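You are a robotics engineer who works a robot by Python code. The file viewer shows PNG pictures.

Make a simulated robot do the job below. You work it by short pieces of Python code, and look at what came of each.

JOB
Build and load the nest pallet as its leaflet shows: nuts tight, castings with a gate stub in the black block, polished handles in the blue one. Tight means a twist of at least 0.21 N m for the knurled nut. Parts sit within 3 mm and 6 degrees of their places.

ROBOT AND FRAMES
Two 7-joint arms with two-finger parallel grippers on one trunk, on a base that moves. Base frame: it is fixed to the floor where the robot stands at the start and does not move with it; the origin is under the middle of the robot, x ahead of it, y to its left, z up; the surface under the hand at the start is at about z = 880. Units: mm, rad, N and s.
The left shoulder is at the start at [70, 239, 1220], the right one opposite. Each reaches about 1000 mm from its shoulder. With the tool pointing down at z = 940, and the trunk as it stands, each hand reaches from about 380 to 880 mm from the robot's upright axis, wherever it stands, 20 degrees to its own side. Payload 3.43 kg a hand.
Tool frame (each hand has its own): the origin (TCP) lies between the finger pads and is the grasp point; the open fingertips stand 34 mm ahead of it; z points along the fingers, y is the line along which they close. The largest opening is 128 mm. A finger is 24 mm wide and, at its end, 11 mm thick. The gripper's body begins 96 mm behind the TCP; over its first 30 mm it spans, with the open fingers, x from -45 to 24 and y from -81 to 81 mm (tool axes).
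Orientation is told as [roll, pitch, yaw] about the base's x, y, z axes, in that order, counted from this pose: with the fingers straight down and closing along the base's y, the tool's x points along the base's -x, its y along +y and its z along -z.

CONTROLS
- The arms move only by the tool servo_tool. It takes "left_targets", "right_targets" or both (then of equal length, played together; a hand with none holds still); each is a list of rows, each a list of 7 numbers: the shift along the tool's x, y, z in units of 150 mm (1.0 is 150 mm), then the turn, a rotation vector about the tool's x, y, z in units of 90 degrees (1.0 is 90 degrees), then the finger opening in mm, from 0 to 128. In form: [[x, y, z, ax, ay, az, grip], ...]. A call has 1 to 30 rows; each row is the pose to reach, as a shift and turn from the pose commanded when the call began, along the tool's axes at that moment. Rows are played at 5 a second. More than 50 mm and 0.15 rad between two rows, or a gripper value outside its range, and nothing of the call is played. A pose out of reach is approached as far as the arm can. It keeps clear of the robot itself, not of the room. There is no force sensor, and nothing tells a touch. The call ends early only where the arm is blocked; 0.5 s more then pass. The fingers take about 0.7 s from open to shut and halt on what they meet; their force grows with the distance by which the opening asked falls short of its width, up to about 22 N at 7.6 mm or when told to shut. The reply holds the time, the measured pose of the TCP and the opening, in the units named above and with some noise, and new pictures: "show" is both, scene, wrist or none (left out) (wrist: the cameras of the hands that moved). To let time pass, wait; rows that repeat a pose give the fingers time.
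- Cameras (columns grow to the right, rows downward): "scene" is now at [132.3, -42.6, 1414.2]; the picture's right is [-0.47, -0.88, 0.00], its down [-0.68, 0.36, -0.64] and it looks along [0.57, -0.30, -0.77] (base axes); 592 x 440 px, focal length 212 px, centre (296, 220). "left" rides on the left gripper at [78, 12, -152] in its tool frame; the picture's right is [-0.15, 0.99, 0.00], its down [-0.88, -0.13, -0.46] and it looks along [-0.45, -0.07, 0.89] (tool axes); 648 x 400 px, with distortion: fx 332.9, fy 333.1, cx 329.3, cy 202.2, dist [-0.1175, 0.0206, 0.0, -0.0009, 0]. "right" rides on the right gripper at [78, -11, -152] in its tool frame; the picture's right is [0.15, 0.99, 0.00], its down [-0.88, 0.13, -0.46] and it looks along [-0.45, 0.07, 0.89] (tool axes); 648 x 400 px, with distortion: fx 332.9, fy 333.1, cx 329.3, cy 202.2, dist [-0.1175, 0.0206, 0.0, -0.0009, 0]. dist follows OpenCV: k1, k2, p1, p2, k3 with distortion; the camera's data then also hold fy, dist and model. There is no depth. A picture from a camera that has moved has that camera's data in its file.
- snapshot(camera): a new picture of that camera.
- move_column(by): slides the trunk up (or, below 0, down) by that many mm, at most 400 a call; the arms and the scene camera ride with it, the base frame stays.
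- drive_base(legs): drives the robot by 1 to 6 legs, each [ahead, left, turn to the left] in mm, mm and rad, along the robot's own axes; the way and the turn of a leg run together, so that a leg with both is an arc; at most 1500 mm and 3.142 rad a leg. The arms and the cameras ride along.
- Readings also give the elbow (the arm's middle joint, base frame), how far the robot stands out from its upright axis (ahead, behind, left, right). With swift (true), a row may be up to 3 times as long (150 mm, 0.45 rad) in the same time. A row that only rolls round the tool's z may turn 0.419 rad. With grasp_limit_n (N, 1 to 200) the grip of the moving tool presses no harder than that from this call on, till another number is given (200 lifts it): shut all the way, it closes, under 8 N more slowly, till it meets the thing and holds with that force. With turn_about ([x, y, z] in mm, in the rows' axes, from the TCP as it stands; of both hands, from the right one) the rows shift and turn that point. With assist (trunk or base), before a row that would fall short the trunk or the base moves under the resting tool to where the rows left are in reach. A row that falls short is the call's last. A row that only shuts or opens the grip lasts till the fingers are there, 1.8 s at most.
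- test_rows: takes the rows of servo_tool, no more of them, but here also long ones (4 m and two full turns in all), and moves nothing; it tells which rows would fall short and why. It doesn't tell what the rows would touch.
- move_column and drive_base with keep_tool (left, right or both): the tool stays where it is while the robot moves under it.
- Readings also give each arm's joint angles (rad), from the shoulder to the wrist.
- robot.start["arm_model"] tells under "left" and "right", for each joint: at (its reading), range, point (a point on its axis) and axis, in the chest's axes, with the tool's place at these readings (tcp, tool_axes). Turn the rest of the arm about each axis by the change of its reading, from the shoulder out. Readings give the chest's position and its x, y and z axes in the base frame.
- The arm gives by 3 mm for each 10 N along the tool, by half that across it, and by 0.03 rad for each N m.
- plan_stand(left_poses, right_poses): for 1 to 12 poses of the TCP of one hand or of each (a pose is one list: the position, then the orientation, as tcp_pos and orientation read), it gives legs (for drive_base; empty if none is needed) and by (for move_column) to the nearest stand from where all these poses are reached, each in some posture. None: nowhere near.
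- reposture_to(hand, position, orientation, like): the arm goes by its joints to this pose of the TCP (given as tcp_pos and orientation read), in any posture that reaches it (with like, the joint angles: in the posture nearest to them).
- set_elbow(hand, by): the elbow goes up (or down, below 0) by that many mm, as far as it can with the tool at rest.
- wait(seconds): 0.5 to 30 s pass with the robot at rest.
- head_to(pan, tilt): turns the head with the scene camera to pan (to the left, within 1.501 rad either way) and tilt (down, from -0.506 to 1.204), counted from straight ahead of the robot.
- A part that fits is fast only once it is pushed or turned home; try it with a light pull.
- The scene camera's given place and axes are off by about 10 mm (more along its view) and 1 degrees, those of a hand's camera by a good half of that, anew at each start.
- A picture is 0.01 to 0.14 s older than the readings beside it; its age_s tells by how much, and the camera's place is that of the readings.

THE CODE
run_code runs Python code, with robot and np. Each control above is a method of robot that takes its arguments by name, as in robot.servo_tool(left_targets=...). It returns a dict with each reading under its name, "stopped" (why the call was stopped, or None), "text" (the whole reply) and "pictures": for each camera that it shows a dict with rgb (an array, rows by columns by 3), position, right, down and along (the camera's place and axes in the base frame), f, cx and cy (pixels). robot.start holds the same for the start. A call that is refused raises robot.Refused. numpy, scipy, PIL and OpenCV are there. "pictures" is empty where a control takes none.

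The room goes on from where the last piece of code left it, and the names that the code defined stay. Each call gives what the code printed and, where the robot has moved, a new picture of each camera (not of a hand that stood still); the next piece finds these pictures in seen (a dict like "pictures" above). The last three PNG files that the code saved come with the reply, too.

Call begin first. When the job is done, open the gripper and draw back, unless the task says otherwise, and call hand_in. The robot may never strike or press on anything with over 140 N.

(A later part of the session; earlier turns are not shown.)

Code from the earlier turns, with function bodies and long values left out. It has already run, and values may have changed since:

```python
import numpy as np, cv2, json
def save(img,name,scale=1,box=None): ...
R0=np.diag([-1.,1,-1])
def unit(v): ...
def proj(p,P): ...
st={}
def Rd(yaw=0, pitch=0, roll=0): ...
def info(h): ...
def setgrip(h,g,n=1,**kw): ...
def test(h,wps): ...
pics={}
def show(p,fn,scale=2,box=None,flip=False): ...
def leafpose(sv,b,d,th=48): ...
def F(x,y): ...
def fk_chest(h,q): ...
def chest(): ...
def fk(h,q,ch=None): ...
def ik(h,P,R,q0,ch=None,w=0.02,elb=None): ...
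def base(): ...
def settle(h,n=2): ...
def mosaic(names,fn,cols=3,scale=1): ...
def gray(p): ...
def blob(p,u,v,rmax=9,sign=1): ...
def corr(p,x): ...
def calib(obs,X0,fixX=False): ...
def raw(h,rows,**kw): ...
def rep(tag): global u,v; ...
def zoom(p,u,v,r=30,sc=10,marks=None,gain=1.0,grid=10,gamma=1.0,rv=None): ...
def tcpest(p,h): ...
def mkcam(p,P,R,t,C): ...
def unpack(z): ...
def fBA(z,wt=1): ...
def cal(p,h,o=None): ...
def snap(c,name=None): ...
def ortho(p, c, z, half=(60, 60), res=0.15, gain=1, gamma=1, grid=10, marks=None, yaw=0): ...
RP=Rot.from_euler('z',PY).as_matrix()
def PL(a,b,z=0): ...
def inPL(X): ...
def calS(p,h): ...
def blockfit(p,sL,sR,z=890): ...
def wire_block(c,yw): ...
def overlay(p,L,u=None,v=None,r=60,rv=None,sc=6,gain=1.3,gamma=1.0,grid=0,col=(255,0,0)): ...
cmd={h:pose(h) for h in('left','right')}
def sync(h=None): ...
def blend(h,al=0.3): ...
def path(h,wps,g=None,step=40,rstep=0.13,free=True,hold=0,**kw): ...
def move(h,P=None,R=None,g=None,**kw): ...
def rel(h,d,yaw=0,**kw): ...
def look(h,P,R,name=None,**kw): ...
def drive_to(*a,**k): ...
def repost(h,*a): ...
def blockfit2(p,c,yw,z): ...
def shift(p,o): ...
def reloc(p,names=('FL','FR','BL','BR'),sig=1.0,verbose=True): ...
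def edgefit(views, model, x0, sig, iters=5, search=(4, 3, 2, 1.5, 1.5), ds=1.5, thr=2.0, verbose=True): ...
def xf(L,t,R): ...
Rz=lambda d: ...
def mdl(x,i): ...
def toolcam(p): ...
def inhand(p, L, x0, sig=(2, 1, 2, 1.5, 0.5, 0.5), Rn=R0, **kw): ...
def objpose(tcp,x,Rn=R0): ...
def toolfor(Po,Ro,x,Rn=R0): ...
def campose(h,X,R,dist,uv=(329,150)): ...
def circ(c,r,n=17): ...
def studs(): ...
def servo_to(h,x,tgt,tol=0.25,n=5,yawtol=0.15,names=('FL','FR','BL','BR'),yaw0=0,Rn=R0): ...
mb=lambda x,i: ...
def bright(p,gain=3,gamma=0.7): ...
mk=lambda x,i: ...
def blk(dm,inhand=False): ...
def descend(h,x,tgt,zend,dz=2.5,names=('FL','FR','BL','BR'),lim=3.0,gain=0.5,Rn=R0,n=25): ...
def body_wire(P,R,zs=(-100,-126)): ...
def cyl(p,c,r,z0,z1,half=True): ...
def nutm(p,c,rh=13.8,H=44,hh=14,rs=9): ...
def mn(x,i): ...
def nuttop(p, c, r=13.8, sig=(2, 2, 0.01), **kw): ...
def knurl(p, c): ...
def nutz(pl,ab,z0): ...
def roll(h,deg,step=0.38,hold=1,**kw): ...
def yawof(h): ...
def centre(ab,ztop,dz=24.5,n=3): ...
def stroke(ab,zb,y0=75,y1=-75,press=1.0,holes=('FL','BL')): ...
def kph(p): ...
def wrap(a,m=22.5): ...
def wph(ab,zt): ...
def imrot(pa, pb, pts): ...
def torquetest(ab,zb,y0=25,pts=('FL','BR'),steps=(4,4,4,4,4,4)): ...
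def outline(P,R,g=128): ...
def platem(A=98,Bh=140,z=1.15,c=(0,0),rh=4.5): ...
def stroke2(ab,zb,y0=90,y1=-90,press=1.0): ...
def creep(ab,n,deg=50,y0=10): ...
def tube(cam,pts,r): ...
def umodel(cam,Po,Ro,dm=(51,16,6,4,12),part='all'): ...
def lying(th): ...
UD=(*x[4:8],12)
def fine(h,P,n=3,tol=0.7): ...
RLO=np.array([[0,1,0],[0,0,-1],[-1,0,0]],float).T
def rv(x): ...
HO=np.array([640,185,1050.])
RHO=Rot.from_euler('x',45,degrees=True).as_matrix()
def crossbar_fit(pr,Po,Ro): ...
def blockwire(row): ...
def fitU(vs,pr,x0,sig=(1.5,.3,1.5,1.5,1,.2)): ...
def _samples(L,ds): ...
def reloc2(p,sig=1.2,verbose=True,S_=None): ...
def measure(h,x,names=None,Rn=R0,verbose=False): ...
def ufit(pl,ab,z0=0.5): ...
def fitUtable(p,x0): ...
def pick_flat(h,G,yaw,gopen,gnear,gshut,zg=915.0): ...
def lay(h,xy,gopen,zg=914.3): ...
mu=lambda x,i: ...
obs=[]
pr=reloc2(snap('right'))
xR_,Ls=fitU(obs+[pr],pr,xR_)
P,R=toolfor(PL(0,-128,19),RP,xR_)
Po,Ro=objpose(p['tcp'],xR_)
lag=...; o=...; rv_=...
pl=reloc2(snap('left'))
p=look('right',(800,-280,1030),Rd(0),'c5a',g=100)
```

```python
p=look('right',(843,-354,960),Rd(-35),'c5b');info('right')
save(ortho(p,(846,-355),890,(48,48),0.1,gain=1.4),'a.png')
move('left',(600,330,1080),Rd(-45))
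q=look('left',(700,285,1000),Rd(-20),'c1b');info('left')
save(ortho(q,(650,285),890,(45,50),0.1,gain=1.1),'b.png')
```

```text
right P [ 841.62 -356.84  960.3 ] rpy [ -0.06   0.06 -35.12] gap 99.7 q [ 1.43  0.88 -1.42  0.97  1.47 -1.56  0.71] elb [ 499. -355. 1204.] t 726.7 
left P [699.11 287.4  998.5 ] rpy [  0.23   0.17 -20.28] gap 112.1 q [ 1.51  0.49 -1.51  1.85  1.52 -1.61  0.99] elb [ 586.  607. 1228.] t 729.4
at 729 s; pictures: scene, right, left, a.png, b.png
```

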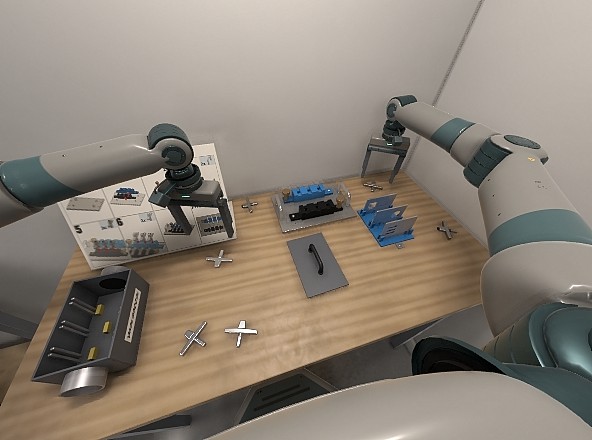

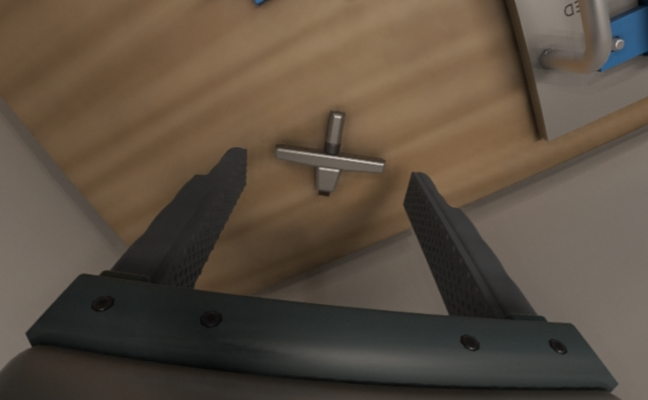

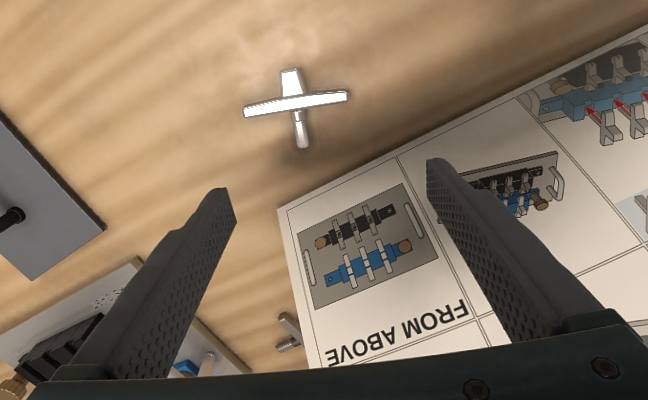

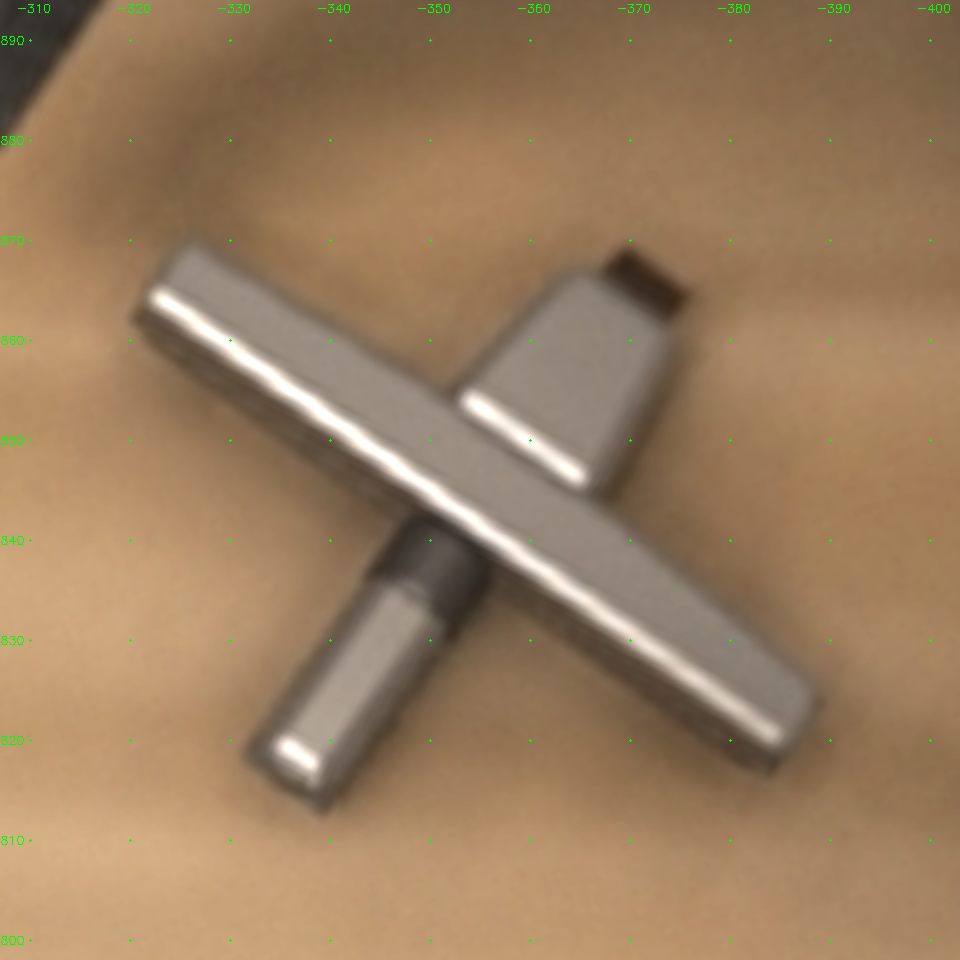

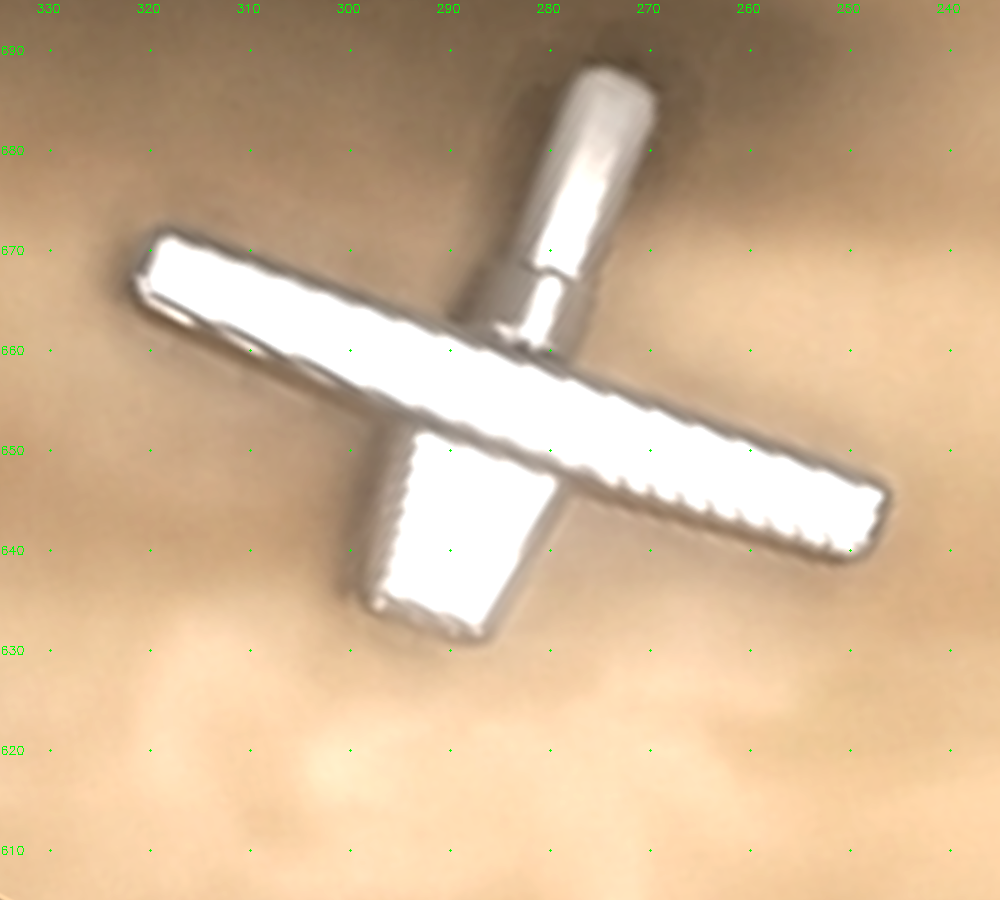

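```python
path('left',[((620,380,1100),Rd(-45)),((590,440,1150),Rd(-45))]);info('left')
pick_flat('right',(843.5,-354.9),-35.5,96,82,55,zg=914.6)
pr=snap('right','c5c')
path('right',[((820,-330,1050),Rd(-30)),((700,-120,1050),Rd(20)),((560,120,1020),Rd(85)),((550,165,960),Rd(90))],hold=1);info('right')
save(np.hstack([zoom(pr,328,180,100,4,grid=0,rv=80),zoom(snap('right'),328,180,100,4,grid=0,rv=80)]),'a.png')
```

```text
left P [ 588.58  438.7  1150.6 ] rpy [  0.11   0.06 -44.86] gap 112.1 q [ 1.74  0.9  -1.33  2.2   1.87 -1.8   0.56] elb [ 478.  752. 1302.] t 731.4 
hover [-0.33 -0.77  0.01]
down [ 0.24 -0.01 -1.11]
gap 82.4 79.6 79.6
right P [551.25 165.27 961.  ] rpy [-0.17 -0.06 89.95] gap 79.6 q [ 1.41  0.37 -1.54  2.22  1.42 -1.64  0.28] elb [ 606. -165. 1177.] t 746.6
at 747 s; pictures: scene, right, left, a.png
```

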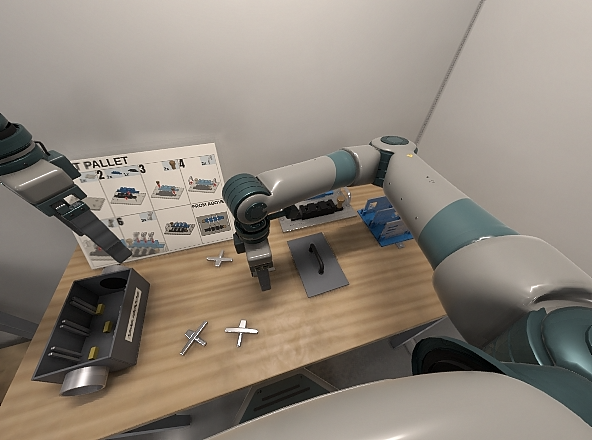

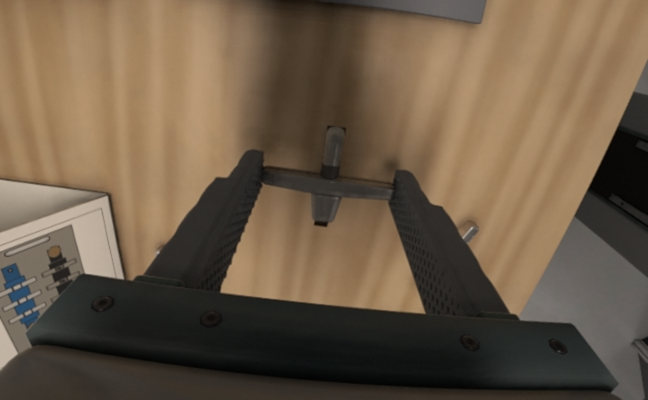

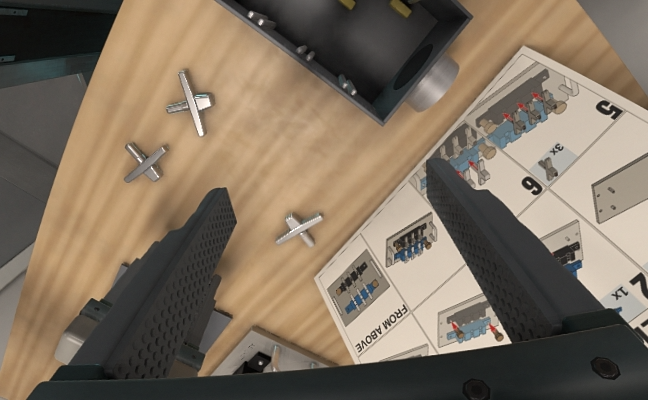

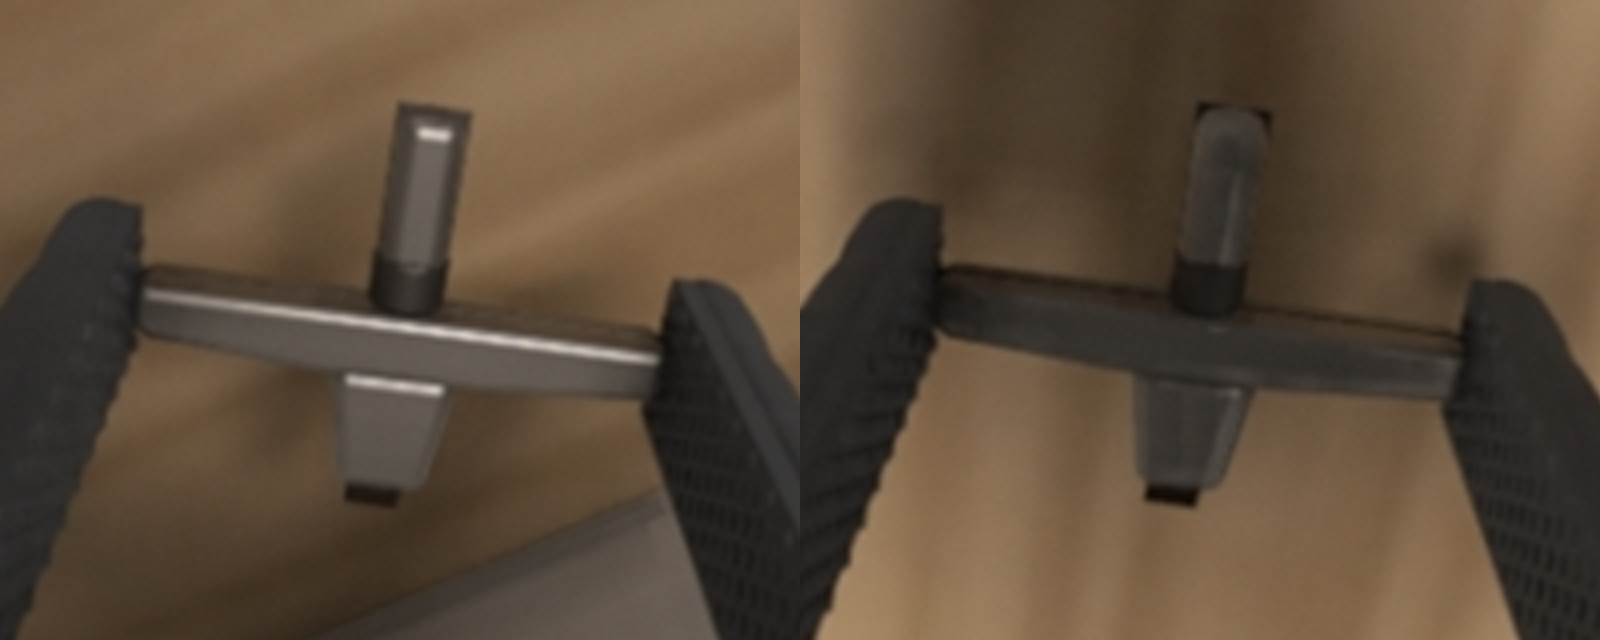

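```python
move('right',(570,170,960),Rd(0),rstep=0.14,hold=1);info('right')
lay('right',(570,170),96)
move('right',(700,-100,1090),Rd(0),g=40);info('right')
for k,(P,R) in dict(k0=((610,170,975),Rd(0)),k1=((575,140,960),Rd(-90,-25)),k2=((570,170,950),Rd(0,-30)),k3=((572,170,945),Rd(0))).items():
    look('left',P,R,k);info('left')
ims=[]
for k in('k0','k1','k2','k3'):
    u,v=proj(pics[k],(570,170,886))[0];ims.append(zoom(pics[k],u,v,72,5,gain=1.3,rv=62))
mosaic(ims,'a.png',2)
save(ortho(pics['k0'],(570,170),886,(40,48),0.08,gain=1.3,grid=5),'b.png')
```

```text
right P [570.09 170.34 958.6 ] rpy [-0.17 -0.23  0.17] gap 79.6 q [ 1.32  0.36 -1.44  2.16  1.39 -1.74  1.78] elb [ 602. -163. 1148.] t 749.5 
lay [570.1  169.39 915.46]
right P [ 699.29  -99.07 1090.  ] rpy [-0.11  0.06 -0.34] gap 40.1 q [ 1.52  0.9  -1.28  1.9   1.62 -1.82  1.02] elb [ 498. -359. 1244.] t 758.3 
left P [610.48 169.33 974.7 ] rpy [-0.06  0.11  0.  ] gap 112.1 q [ 1.5   0.25 -1.59  1.96  1.49 -1.56  1.71] elb [ 616.  510. 1219.] t 760.9 
left P [573.59 139.35 961.8 ] rpy [  0.17 -25.04 -89.9 ] gap 112.1 q [ 1.44  0.41 -1.63  2.17  1.31 -1.11  0.2 ] elb [ 598.  576. 1195.] t 763.9 
left P [569.05 169.23 950.2 ] rpy [ -0.11 -30.14   0.23] gap 112.1 q [ 1.38  0.14 -1.7   2.33  0.87 -1.89  2.11] elb [ 617.  466. 1157.] t 767.2 
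left P [572.02 170.42 946.5 ] rpy [-0.06  0.23 -0.17] gap 112.1 q [ 1.4   0.24 -1.56  2.06  1.41 -1.62  1.8 ] elb [ 609.  508. 1171.] t 768.7
at 769 s; pictures: scene, right, left, a.png, b.png
```

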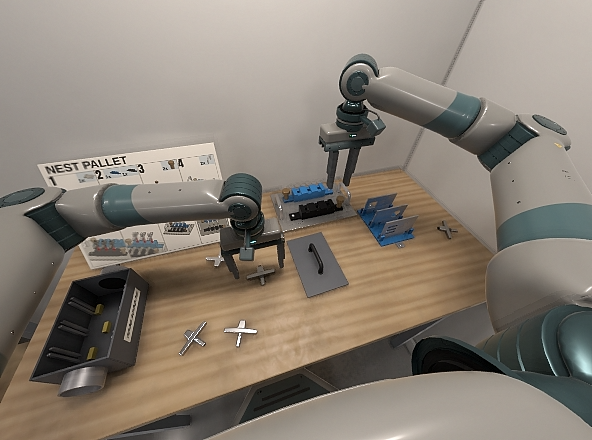

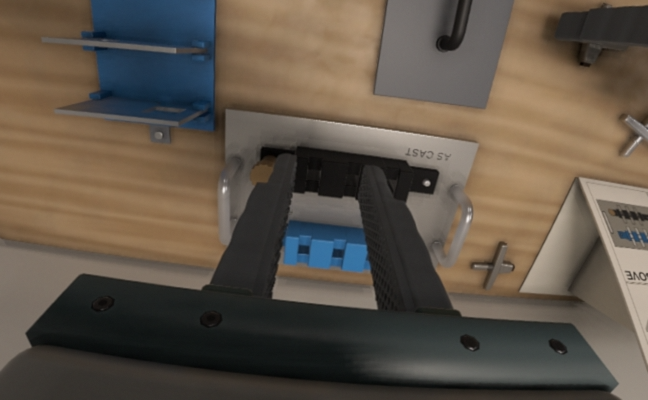

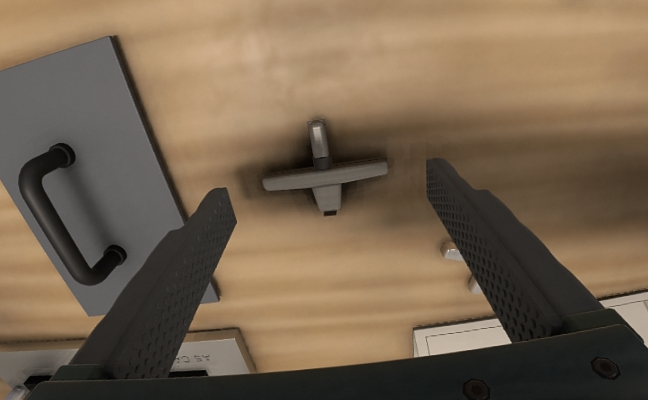

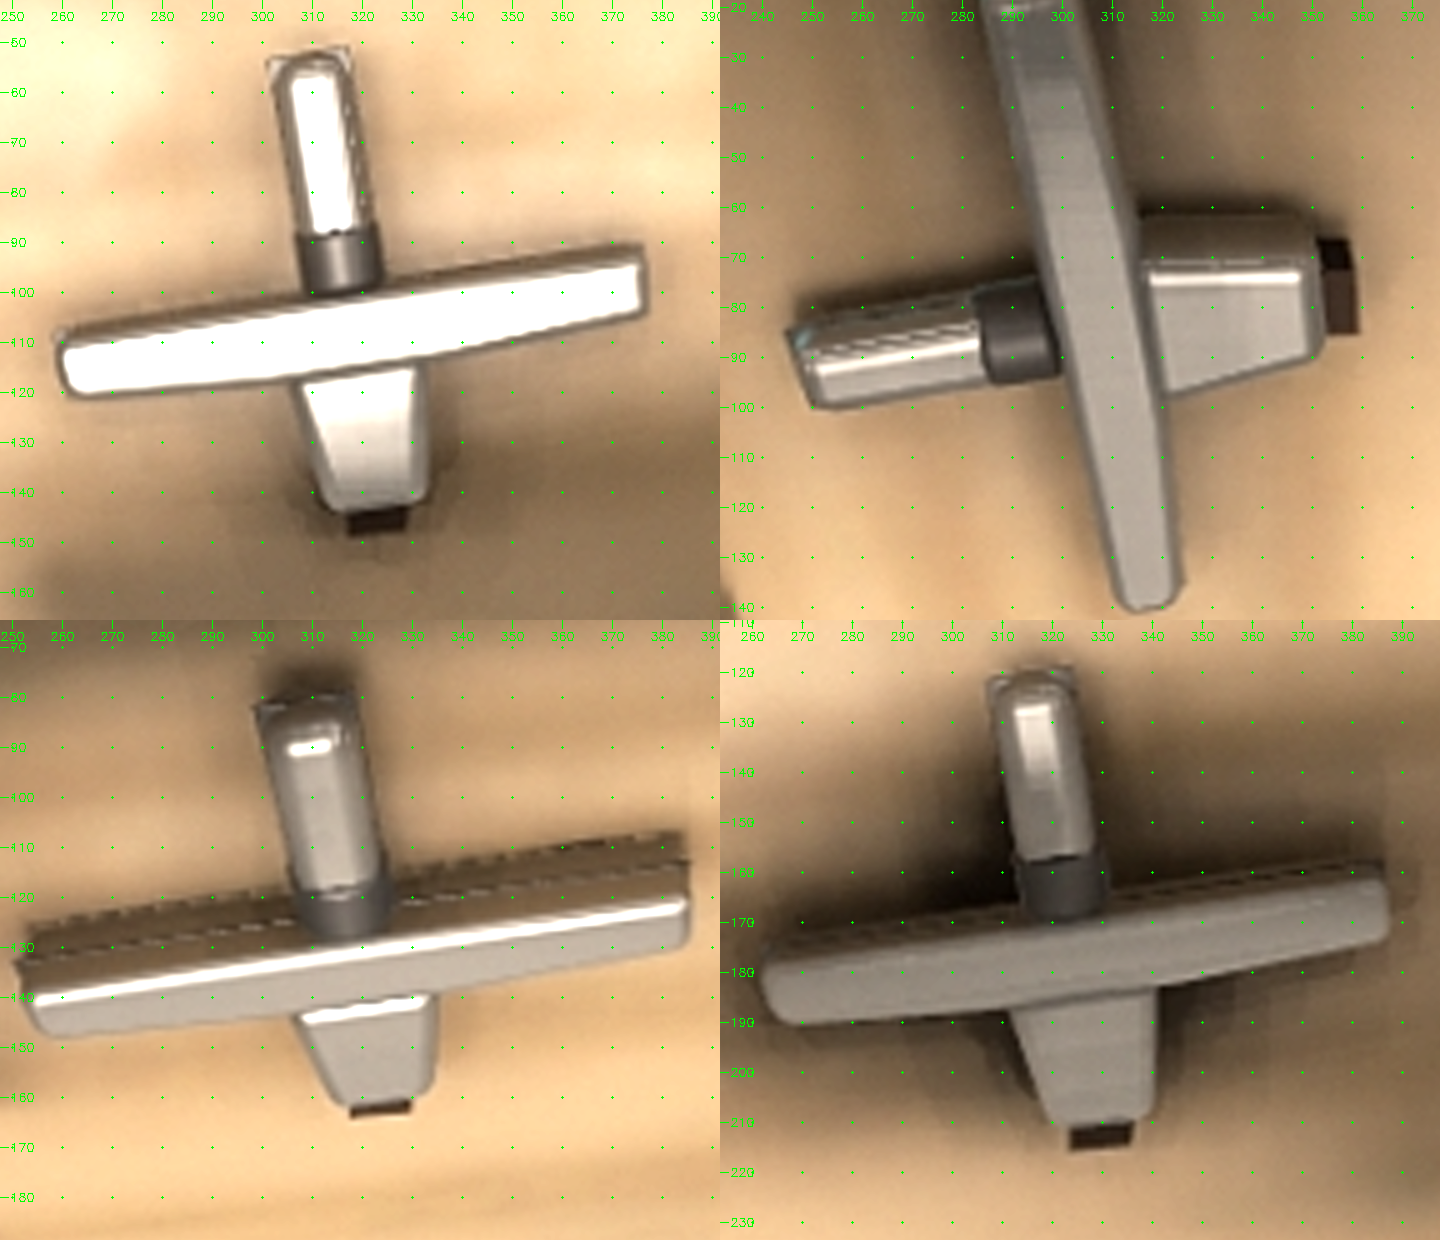

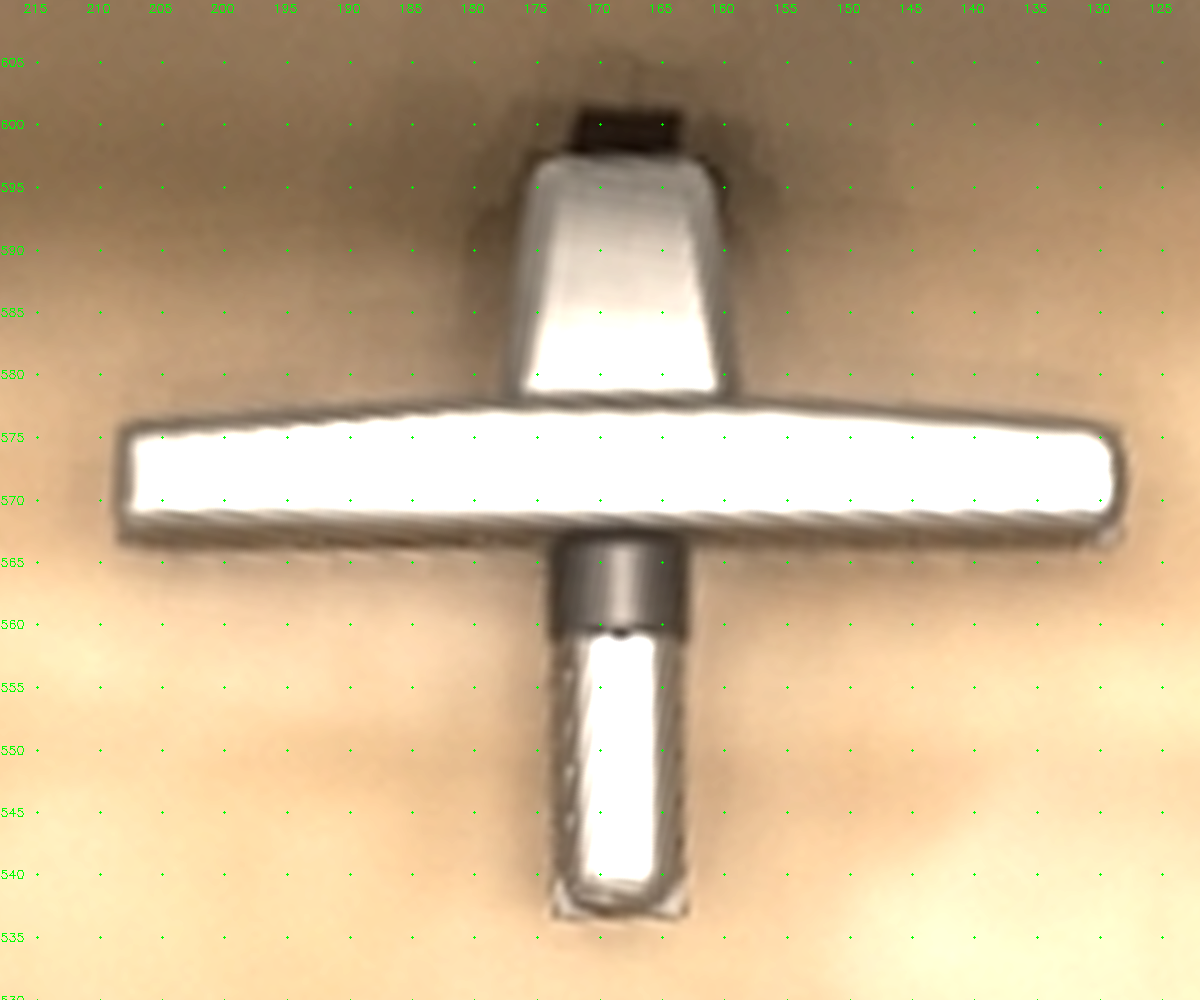

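```python
def xmodel(cam,Po,Ro,dm,parts='bhs'):
    Lb,hc,he,tb,wh0,wh1,zh,th_,ws,ts,ls=dm;c=Ro.T@(np.array(cam)-Po);L=[];Y=np.array([0,1.,0])
    def edge(p,q,ty,r):
        p=np.array([p[0],0,p[1]],float);q=np.array([q[0],0,q[1]],float);e=unit(q-p);n=np.array([e[2],0,-e[0]]);out=[]
        if n@hint<0: n=-n
        for X in(p,q):
            m=unit(np.cross(e,X-c));m=m if m@n>0 else -m
            out.append(X-r*n+np.sign(m[1])*(ty-r)*Y+r*m)
        L.append(out)
    for s_ in(1,-1):
        if 'b' in parts:
            hint=np.array([0,0,-1]);edge((s_*8,0),(s_*(Lb-2),0),tb,1.2)
            hint=np.array([0,0,1]);edge((s_*12,hc),(s_*(Lb-2),he),tb,1.2)
        hint=np.array([s_,0,0])
        if 'e' in parts: edge((s_*Lb,1.5),(s_*Lb,he-1.5),tb,1.2)
        if 'h' in parts: edge((s_*wh0,hc+2),(s_*wh1,zh-2.5),th_,1.8)
        if 's' in parts: edge((s_*ws,-3),(s_*ws,-ls+1.5),ts,2.5)
    if 's' in parts: hint=np.array([0,0,-1]);edge((-ws+1.5,-ls),(ws-1.5,-ls),ts,3)
    return xf(L,Po,Ro)
vs=[pics[k] for k in('k0','k1','k2','k3')]
mx=lambda x,i:xmodel(vs[i]['position'],x[:3]+x[15+3*i:18+3*i],lying(x[3]),x[4:15],'behs')
x=edgefit(vs,mx,[567.3,168.4,886,90,39.5,10,7.8,6,9.2,7.2,29.5,6,5.3,5,30.7]+[0]*12,[2,2,1,1]+[.7]*11+[.6]*12,search=(2.5,2,1.5),iters=4,ds=1.2);print(x[:4],x[4:15],x[15:]);XD=x[4:15];xC=x
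mosaic([overlay(vs[i],mx(x,i),r=72,rv=62,sc=5) for i in range(4)],'a.png',2)
```

```text
edgefit n 579 of 672 mad 0.15
[567.7  168.31 885.17  90.17] [38.79  8.71  6.94  7.55  9.62  7.16 29.5   4.32  4.74  4.88 30.66] [-0.51 -0.24 -0.69  0.73 -0.13 -0.29  0.21  0.07 -0.4  -0.39  0.29  1.09]
at 769 s; pictures: a.png
```

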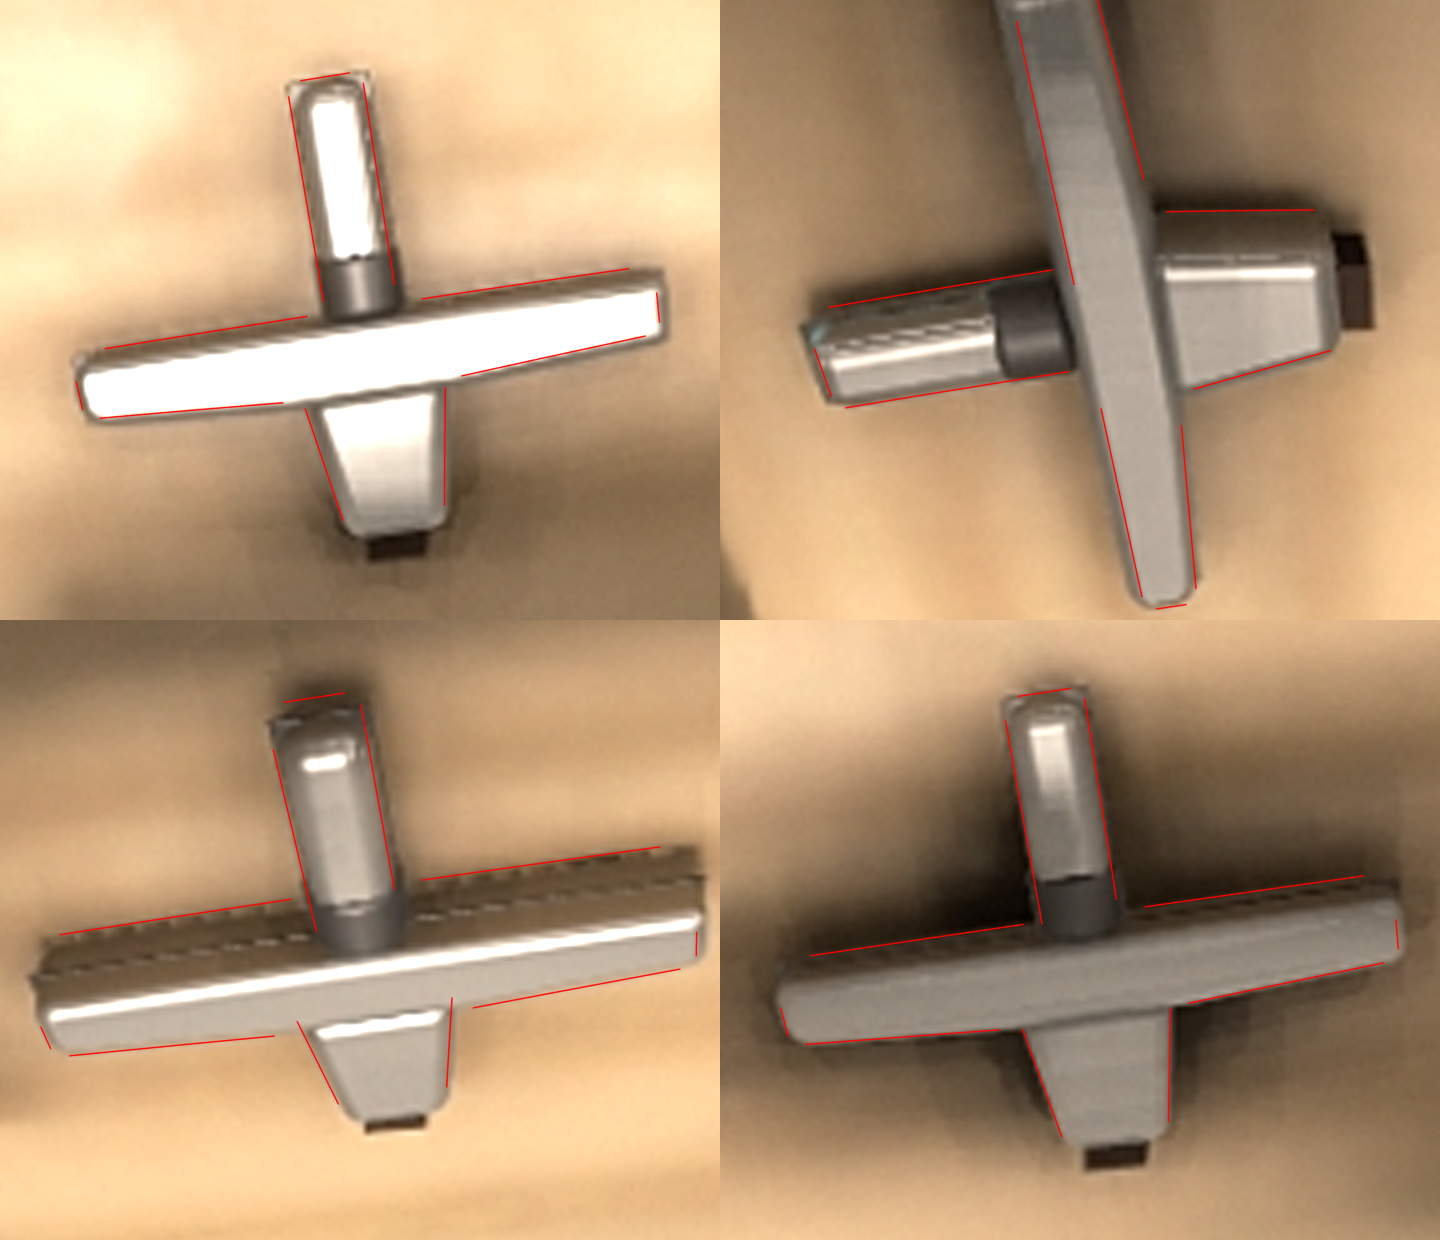

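```python
XD=np.array([39.8,10,7.8,6,9.2,7.2,29.5,6,5.2,5,30.5])
G=np.array([567.5,168.4,0])+lying(90)@[0,0,4]
pick_flat('left',G,0.1,96,82,55,zg=914.6)
xL=np.array([4,0,29,0,0,0.])
Pl,Rl=toolfor(HO,RHO,xL,RLO);move('left',Pl,Rl,hold=2);info('left')
move('right',HO+RHO@[0,0,105],RHO@R0,g=36,hold=2);info('right')
pl=snap('left','k4');pr=snap('right','k5');c=toolcam(pl)
mx=lambda x,i:xmodel(c['position'],x[:3],RLO@rv(x[3:6]),XD,'bhs')
xL=edgefit([c],mx,xL,[2,.4,.7,.7,.4,.5],ds=1);print(xL)
Po,Ro=objpose(pl['tcp'],xL,RLO)
mosaic([overlay(c,mx(xL,0),r=90,rv=70,sc=5),overlay(pr,xmodel(pr['position'],Po,Ro,XD,'behs'),r=70,rv=70,sc=5)],'a.png',2) if 0 else save(np.hstack([overlay(c,mx(xL,0),r=90,rv=70,sc=5),overlay(pr,xmodel(pr['position'],Po,Ro,XD,'behs'),r=70,rv=70,sc=5)]),'a.png')
```

```text
hover [-0.09 -0.29  0.84]
down [ 0.04  0.42 -0.86]
gap 82.2 79.4 79.4
left P [ 640.89  202.37 1072.5 ] rpy [  0.23 -44.92 -89.95] gap 79.4 q [ 1.35  0.7  -1.29  2.11  1.65 -1.   -0.24] elb [ 536.  686. 1178.] t 778.6 
right P [ 639.32  111.33 1121.2 ] rpy [45.38  0.23 -0.29] gap 36.4 q [ 1.28  0.85 -1.07  2.13  1.8  -1.16  1.23] elb [ 502. -348. 1179.] t 780.7 
edgefit n 166 of 197 mad 0.29
[ 4.2  -0.28 30.4  -0.41  0.2  -0.55]
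at 781 s; pictures: scene, right, left, a.png
```

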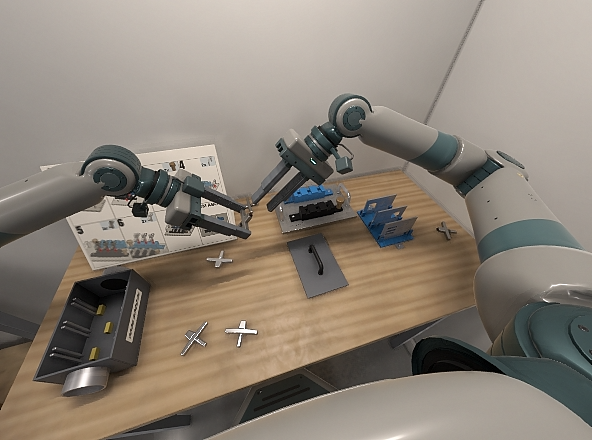

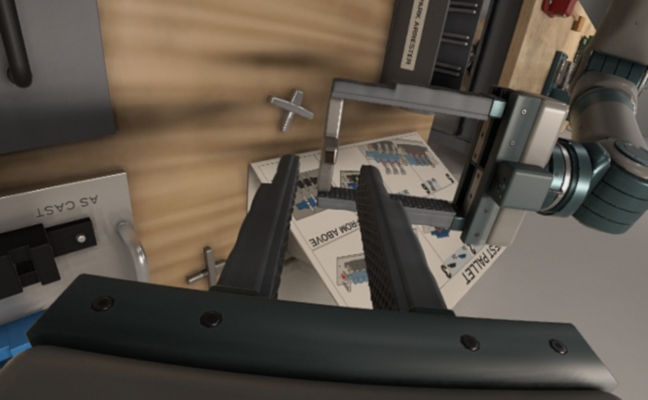

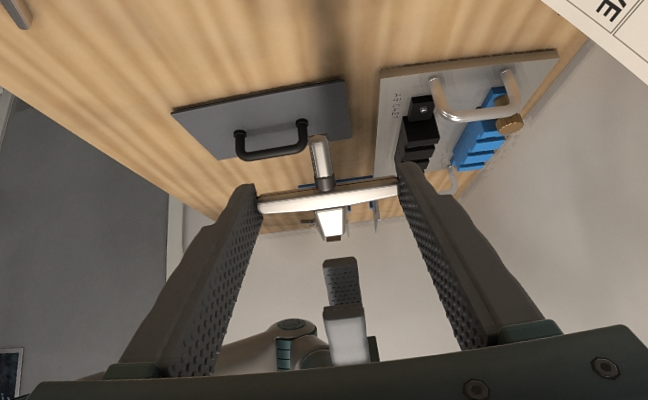

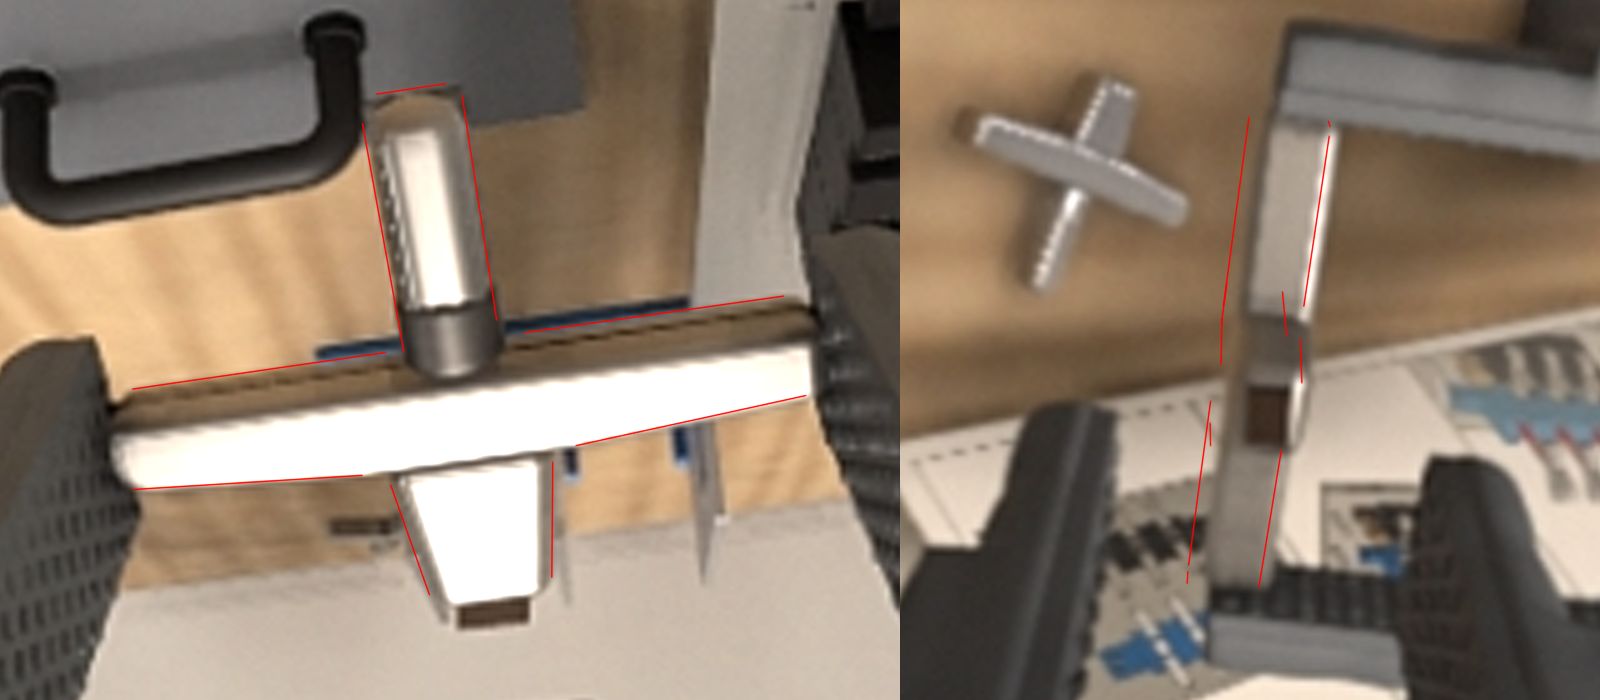

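```python
def bar_fit(pr,Po,Ro,y0=0,sig_t=0.3,verbose=False):
    def m(x,i):
        L=[[(a0,x[0]+s_*x[1],z0),(a1,x[0]+s_*x[1],z1)] for s_ in(1,-1) for a0,z0,a1,z1 in((-36,6.5,-13,8.5),(16,8.5,36,6.5))]
        return xf(L,Po,Ro)
    x=edgefit([pr],m,[y0,XT],[2,sig_t],ds=1,verbose=verbose,search=(3,2,1.5),iters=4);return x,m(x,0)
XT=5.7
x,Lw=bar_fit(pr,Po,Ro,1.8,1,True);print(x)
im1=overlay(pr,Lw,r=70,rv=70,sc=5)
xL[2]-=x[0];xL[3:]=0;Po,Ro=objpose(pl['tcp'],xL,RLO)
def takeover(zt=44):
    pl=snap('left');Po,Ro=objpose(pl['tcp'],xL,RLO)
    move('right',Po+Ro@[0,0,zt],Ro@R0,step=15,hold=2)
    for i in range(3):
        pr=snap('right');pl=snap('left');Po,Ro=objpose(pl['tcp'],xL,RLO);x,Lw=bar_fit(pr,Po,Ro)
        d=Ro.T@(Po+Ro@[0,x[0],zt]-pr['tcp'][0]);print(x,d)
        if abs(d[1])<0.5 and abs(d[0])<1.5 and abs(d[2])<1.5: break
        if i<2: rel('right',Ro@d*0.85,hold=1)
    return overlay(pr,Lw,r=70,rv=70,sc=5)
im2=takeover()
save(np.hstack([im1,im2]),'a.png')
```

```text
edgefit n 58 of 86 mad 0.11
[1.61 5.71]
[0.1  5.74] [ 0.89  0.59 -2.17]
[-0.76  5.7 ] [-0.15  0.3  -0.52]
at 783 s; pictures: scene, right, a.png
```

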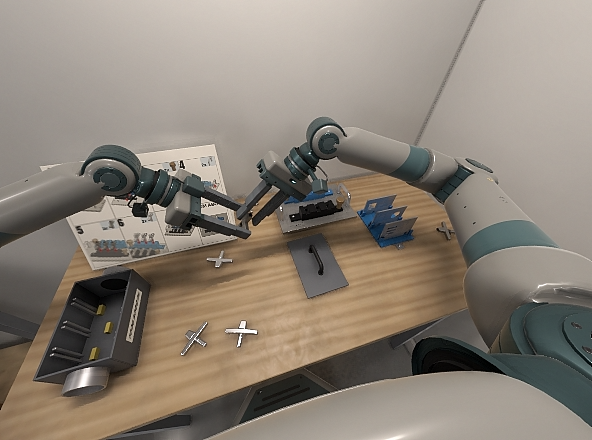

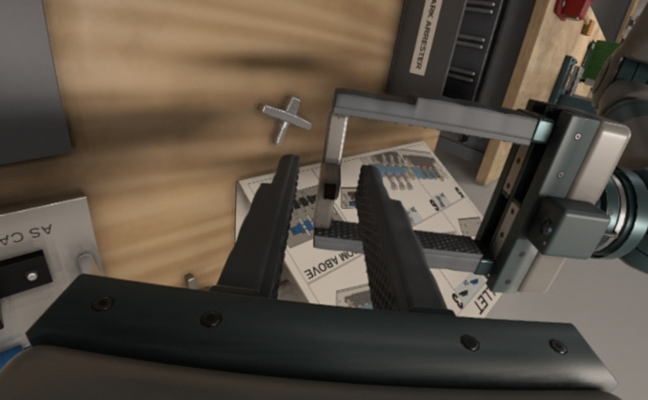

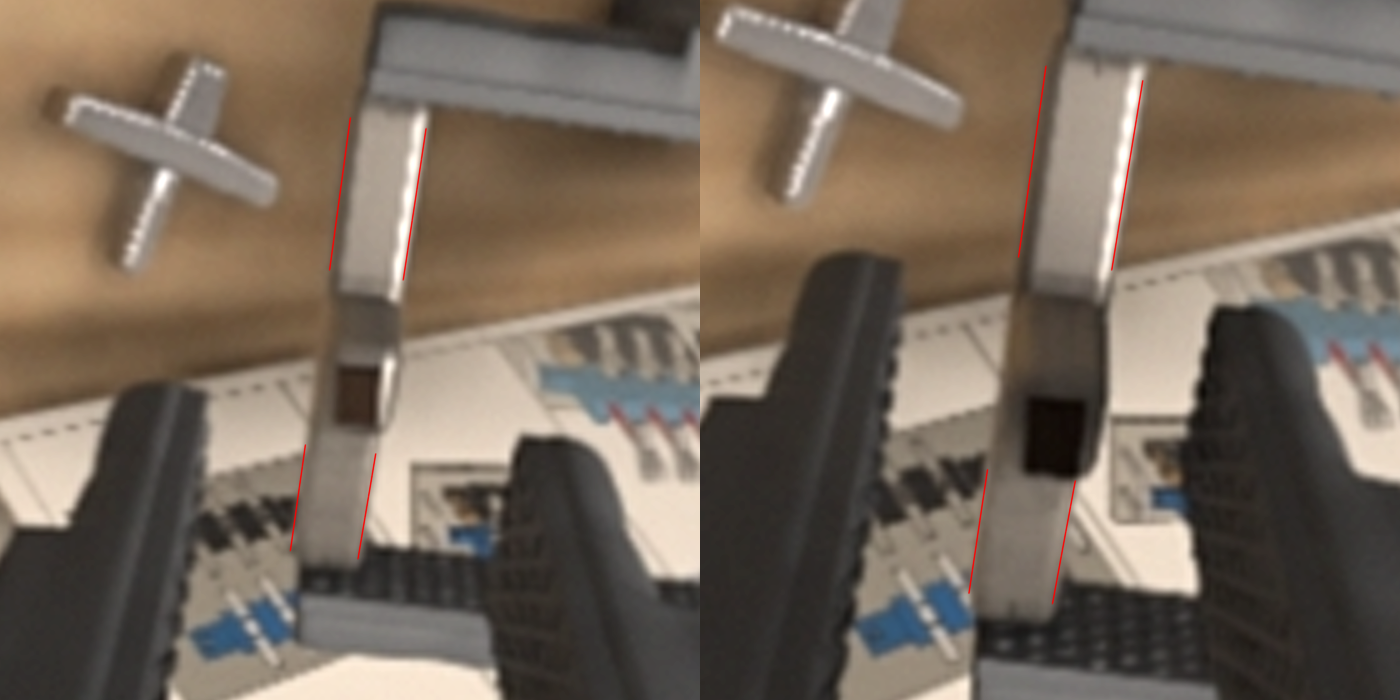

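```python
def finish_handover():
    print(setgrip('right',17,2),setgrip('right',0,3))
    assert 8<st['right_finger_gap']<14
    setgrip('left',100,3)
    rel('left',-cmd['left'][1][:,2]*25,step=12,free=False,hold=1);sync('left');sync('right')
    pl=snap('left');pr=snap('right')
    move('left',(620,290,1130),Rd(-70,-40),g=112)
    return pl,pr
XD[3]=XD[7]=5.8
plH,prH=finish_handover()
xX=np.array([0,0,44,0,0,0.])
P,R=toolfor(PL(-40,40,100),RP,xX);path('right',[((720,60,1090),Rd(0,0,20)),(P,R)],hold=2);info('right')
pl=reloc2(look('left',(705,100,1040),Rd(-62,-48),step=30));info('left')
pr=reloc2(snap('right'))
def fitX(vs,pr,x0,sig=(1.5,.15,1.5,.2,1.5,.2),parts='behs'):
    m=lambda x,i:xmodel(vs[i]['position'],*objpose(pr['tcp'],x),XD,parts)
    x=edgefit(vs,m,x0,sig,search=(3,2,1.5),iters=4,ds=1);return x,[m(x,i) for i in range(len(vs))]
xh,Lh=fitX([plH],prH,xX);print('at handover',xh)
xX,Ls=fitX([pl],pr,xX);print(xX)
save(np.hstack([overlay(pl,Ls[0],r=70,rv=65,sc=6)[::-1,::-1],overlay(plH,Lh[0],r=70,rv=65,sc=6)[::-1,::-1]]),'a.png')
```

```text
17.1 11.6
right P [ 760.37  -25.33 1040.2 ] rpy [-0.17 -0.11  0.34] gap 11.6 q [ 1.51  0.7  -1.4   1.72  1.54 -1.71  1.02] elb [ 554. -291. 1233.] t 790.7 
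reloc2 [ 0.52  0.09 -0.78] n 383 inl 329
left P [ 705.18   98.2  1038.4 ] rpy [  0.17 -47.78 -62.11] gap 112.5 q [ 1.3   0.43 -1.38  2.05  0.97 -1.02  0.56] elb [ 583.  584. 1146.] t 793.6 
reloc2 [ 1.43 -1.34  0.52] n 340 inl 318
edgefit n 142 of 203 mad 0.2
at handover [-0.01 -0.07 44.67 -0.06  0.6  -0.01]
edgefit n 158 of 203 mad 0.2
[ 0.5  -0.01 45.86 -0.03 -0.03  0.06]
at 794 s; pictures: scene, right, left, a.png
```

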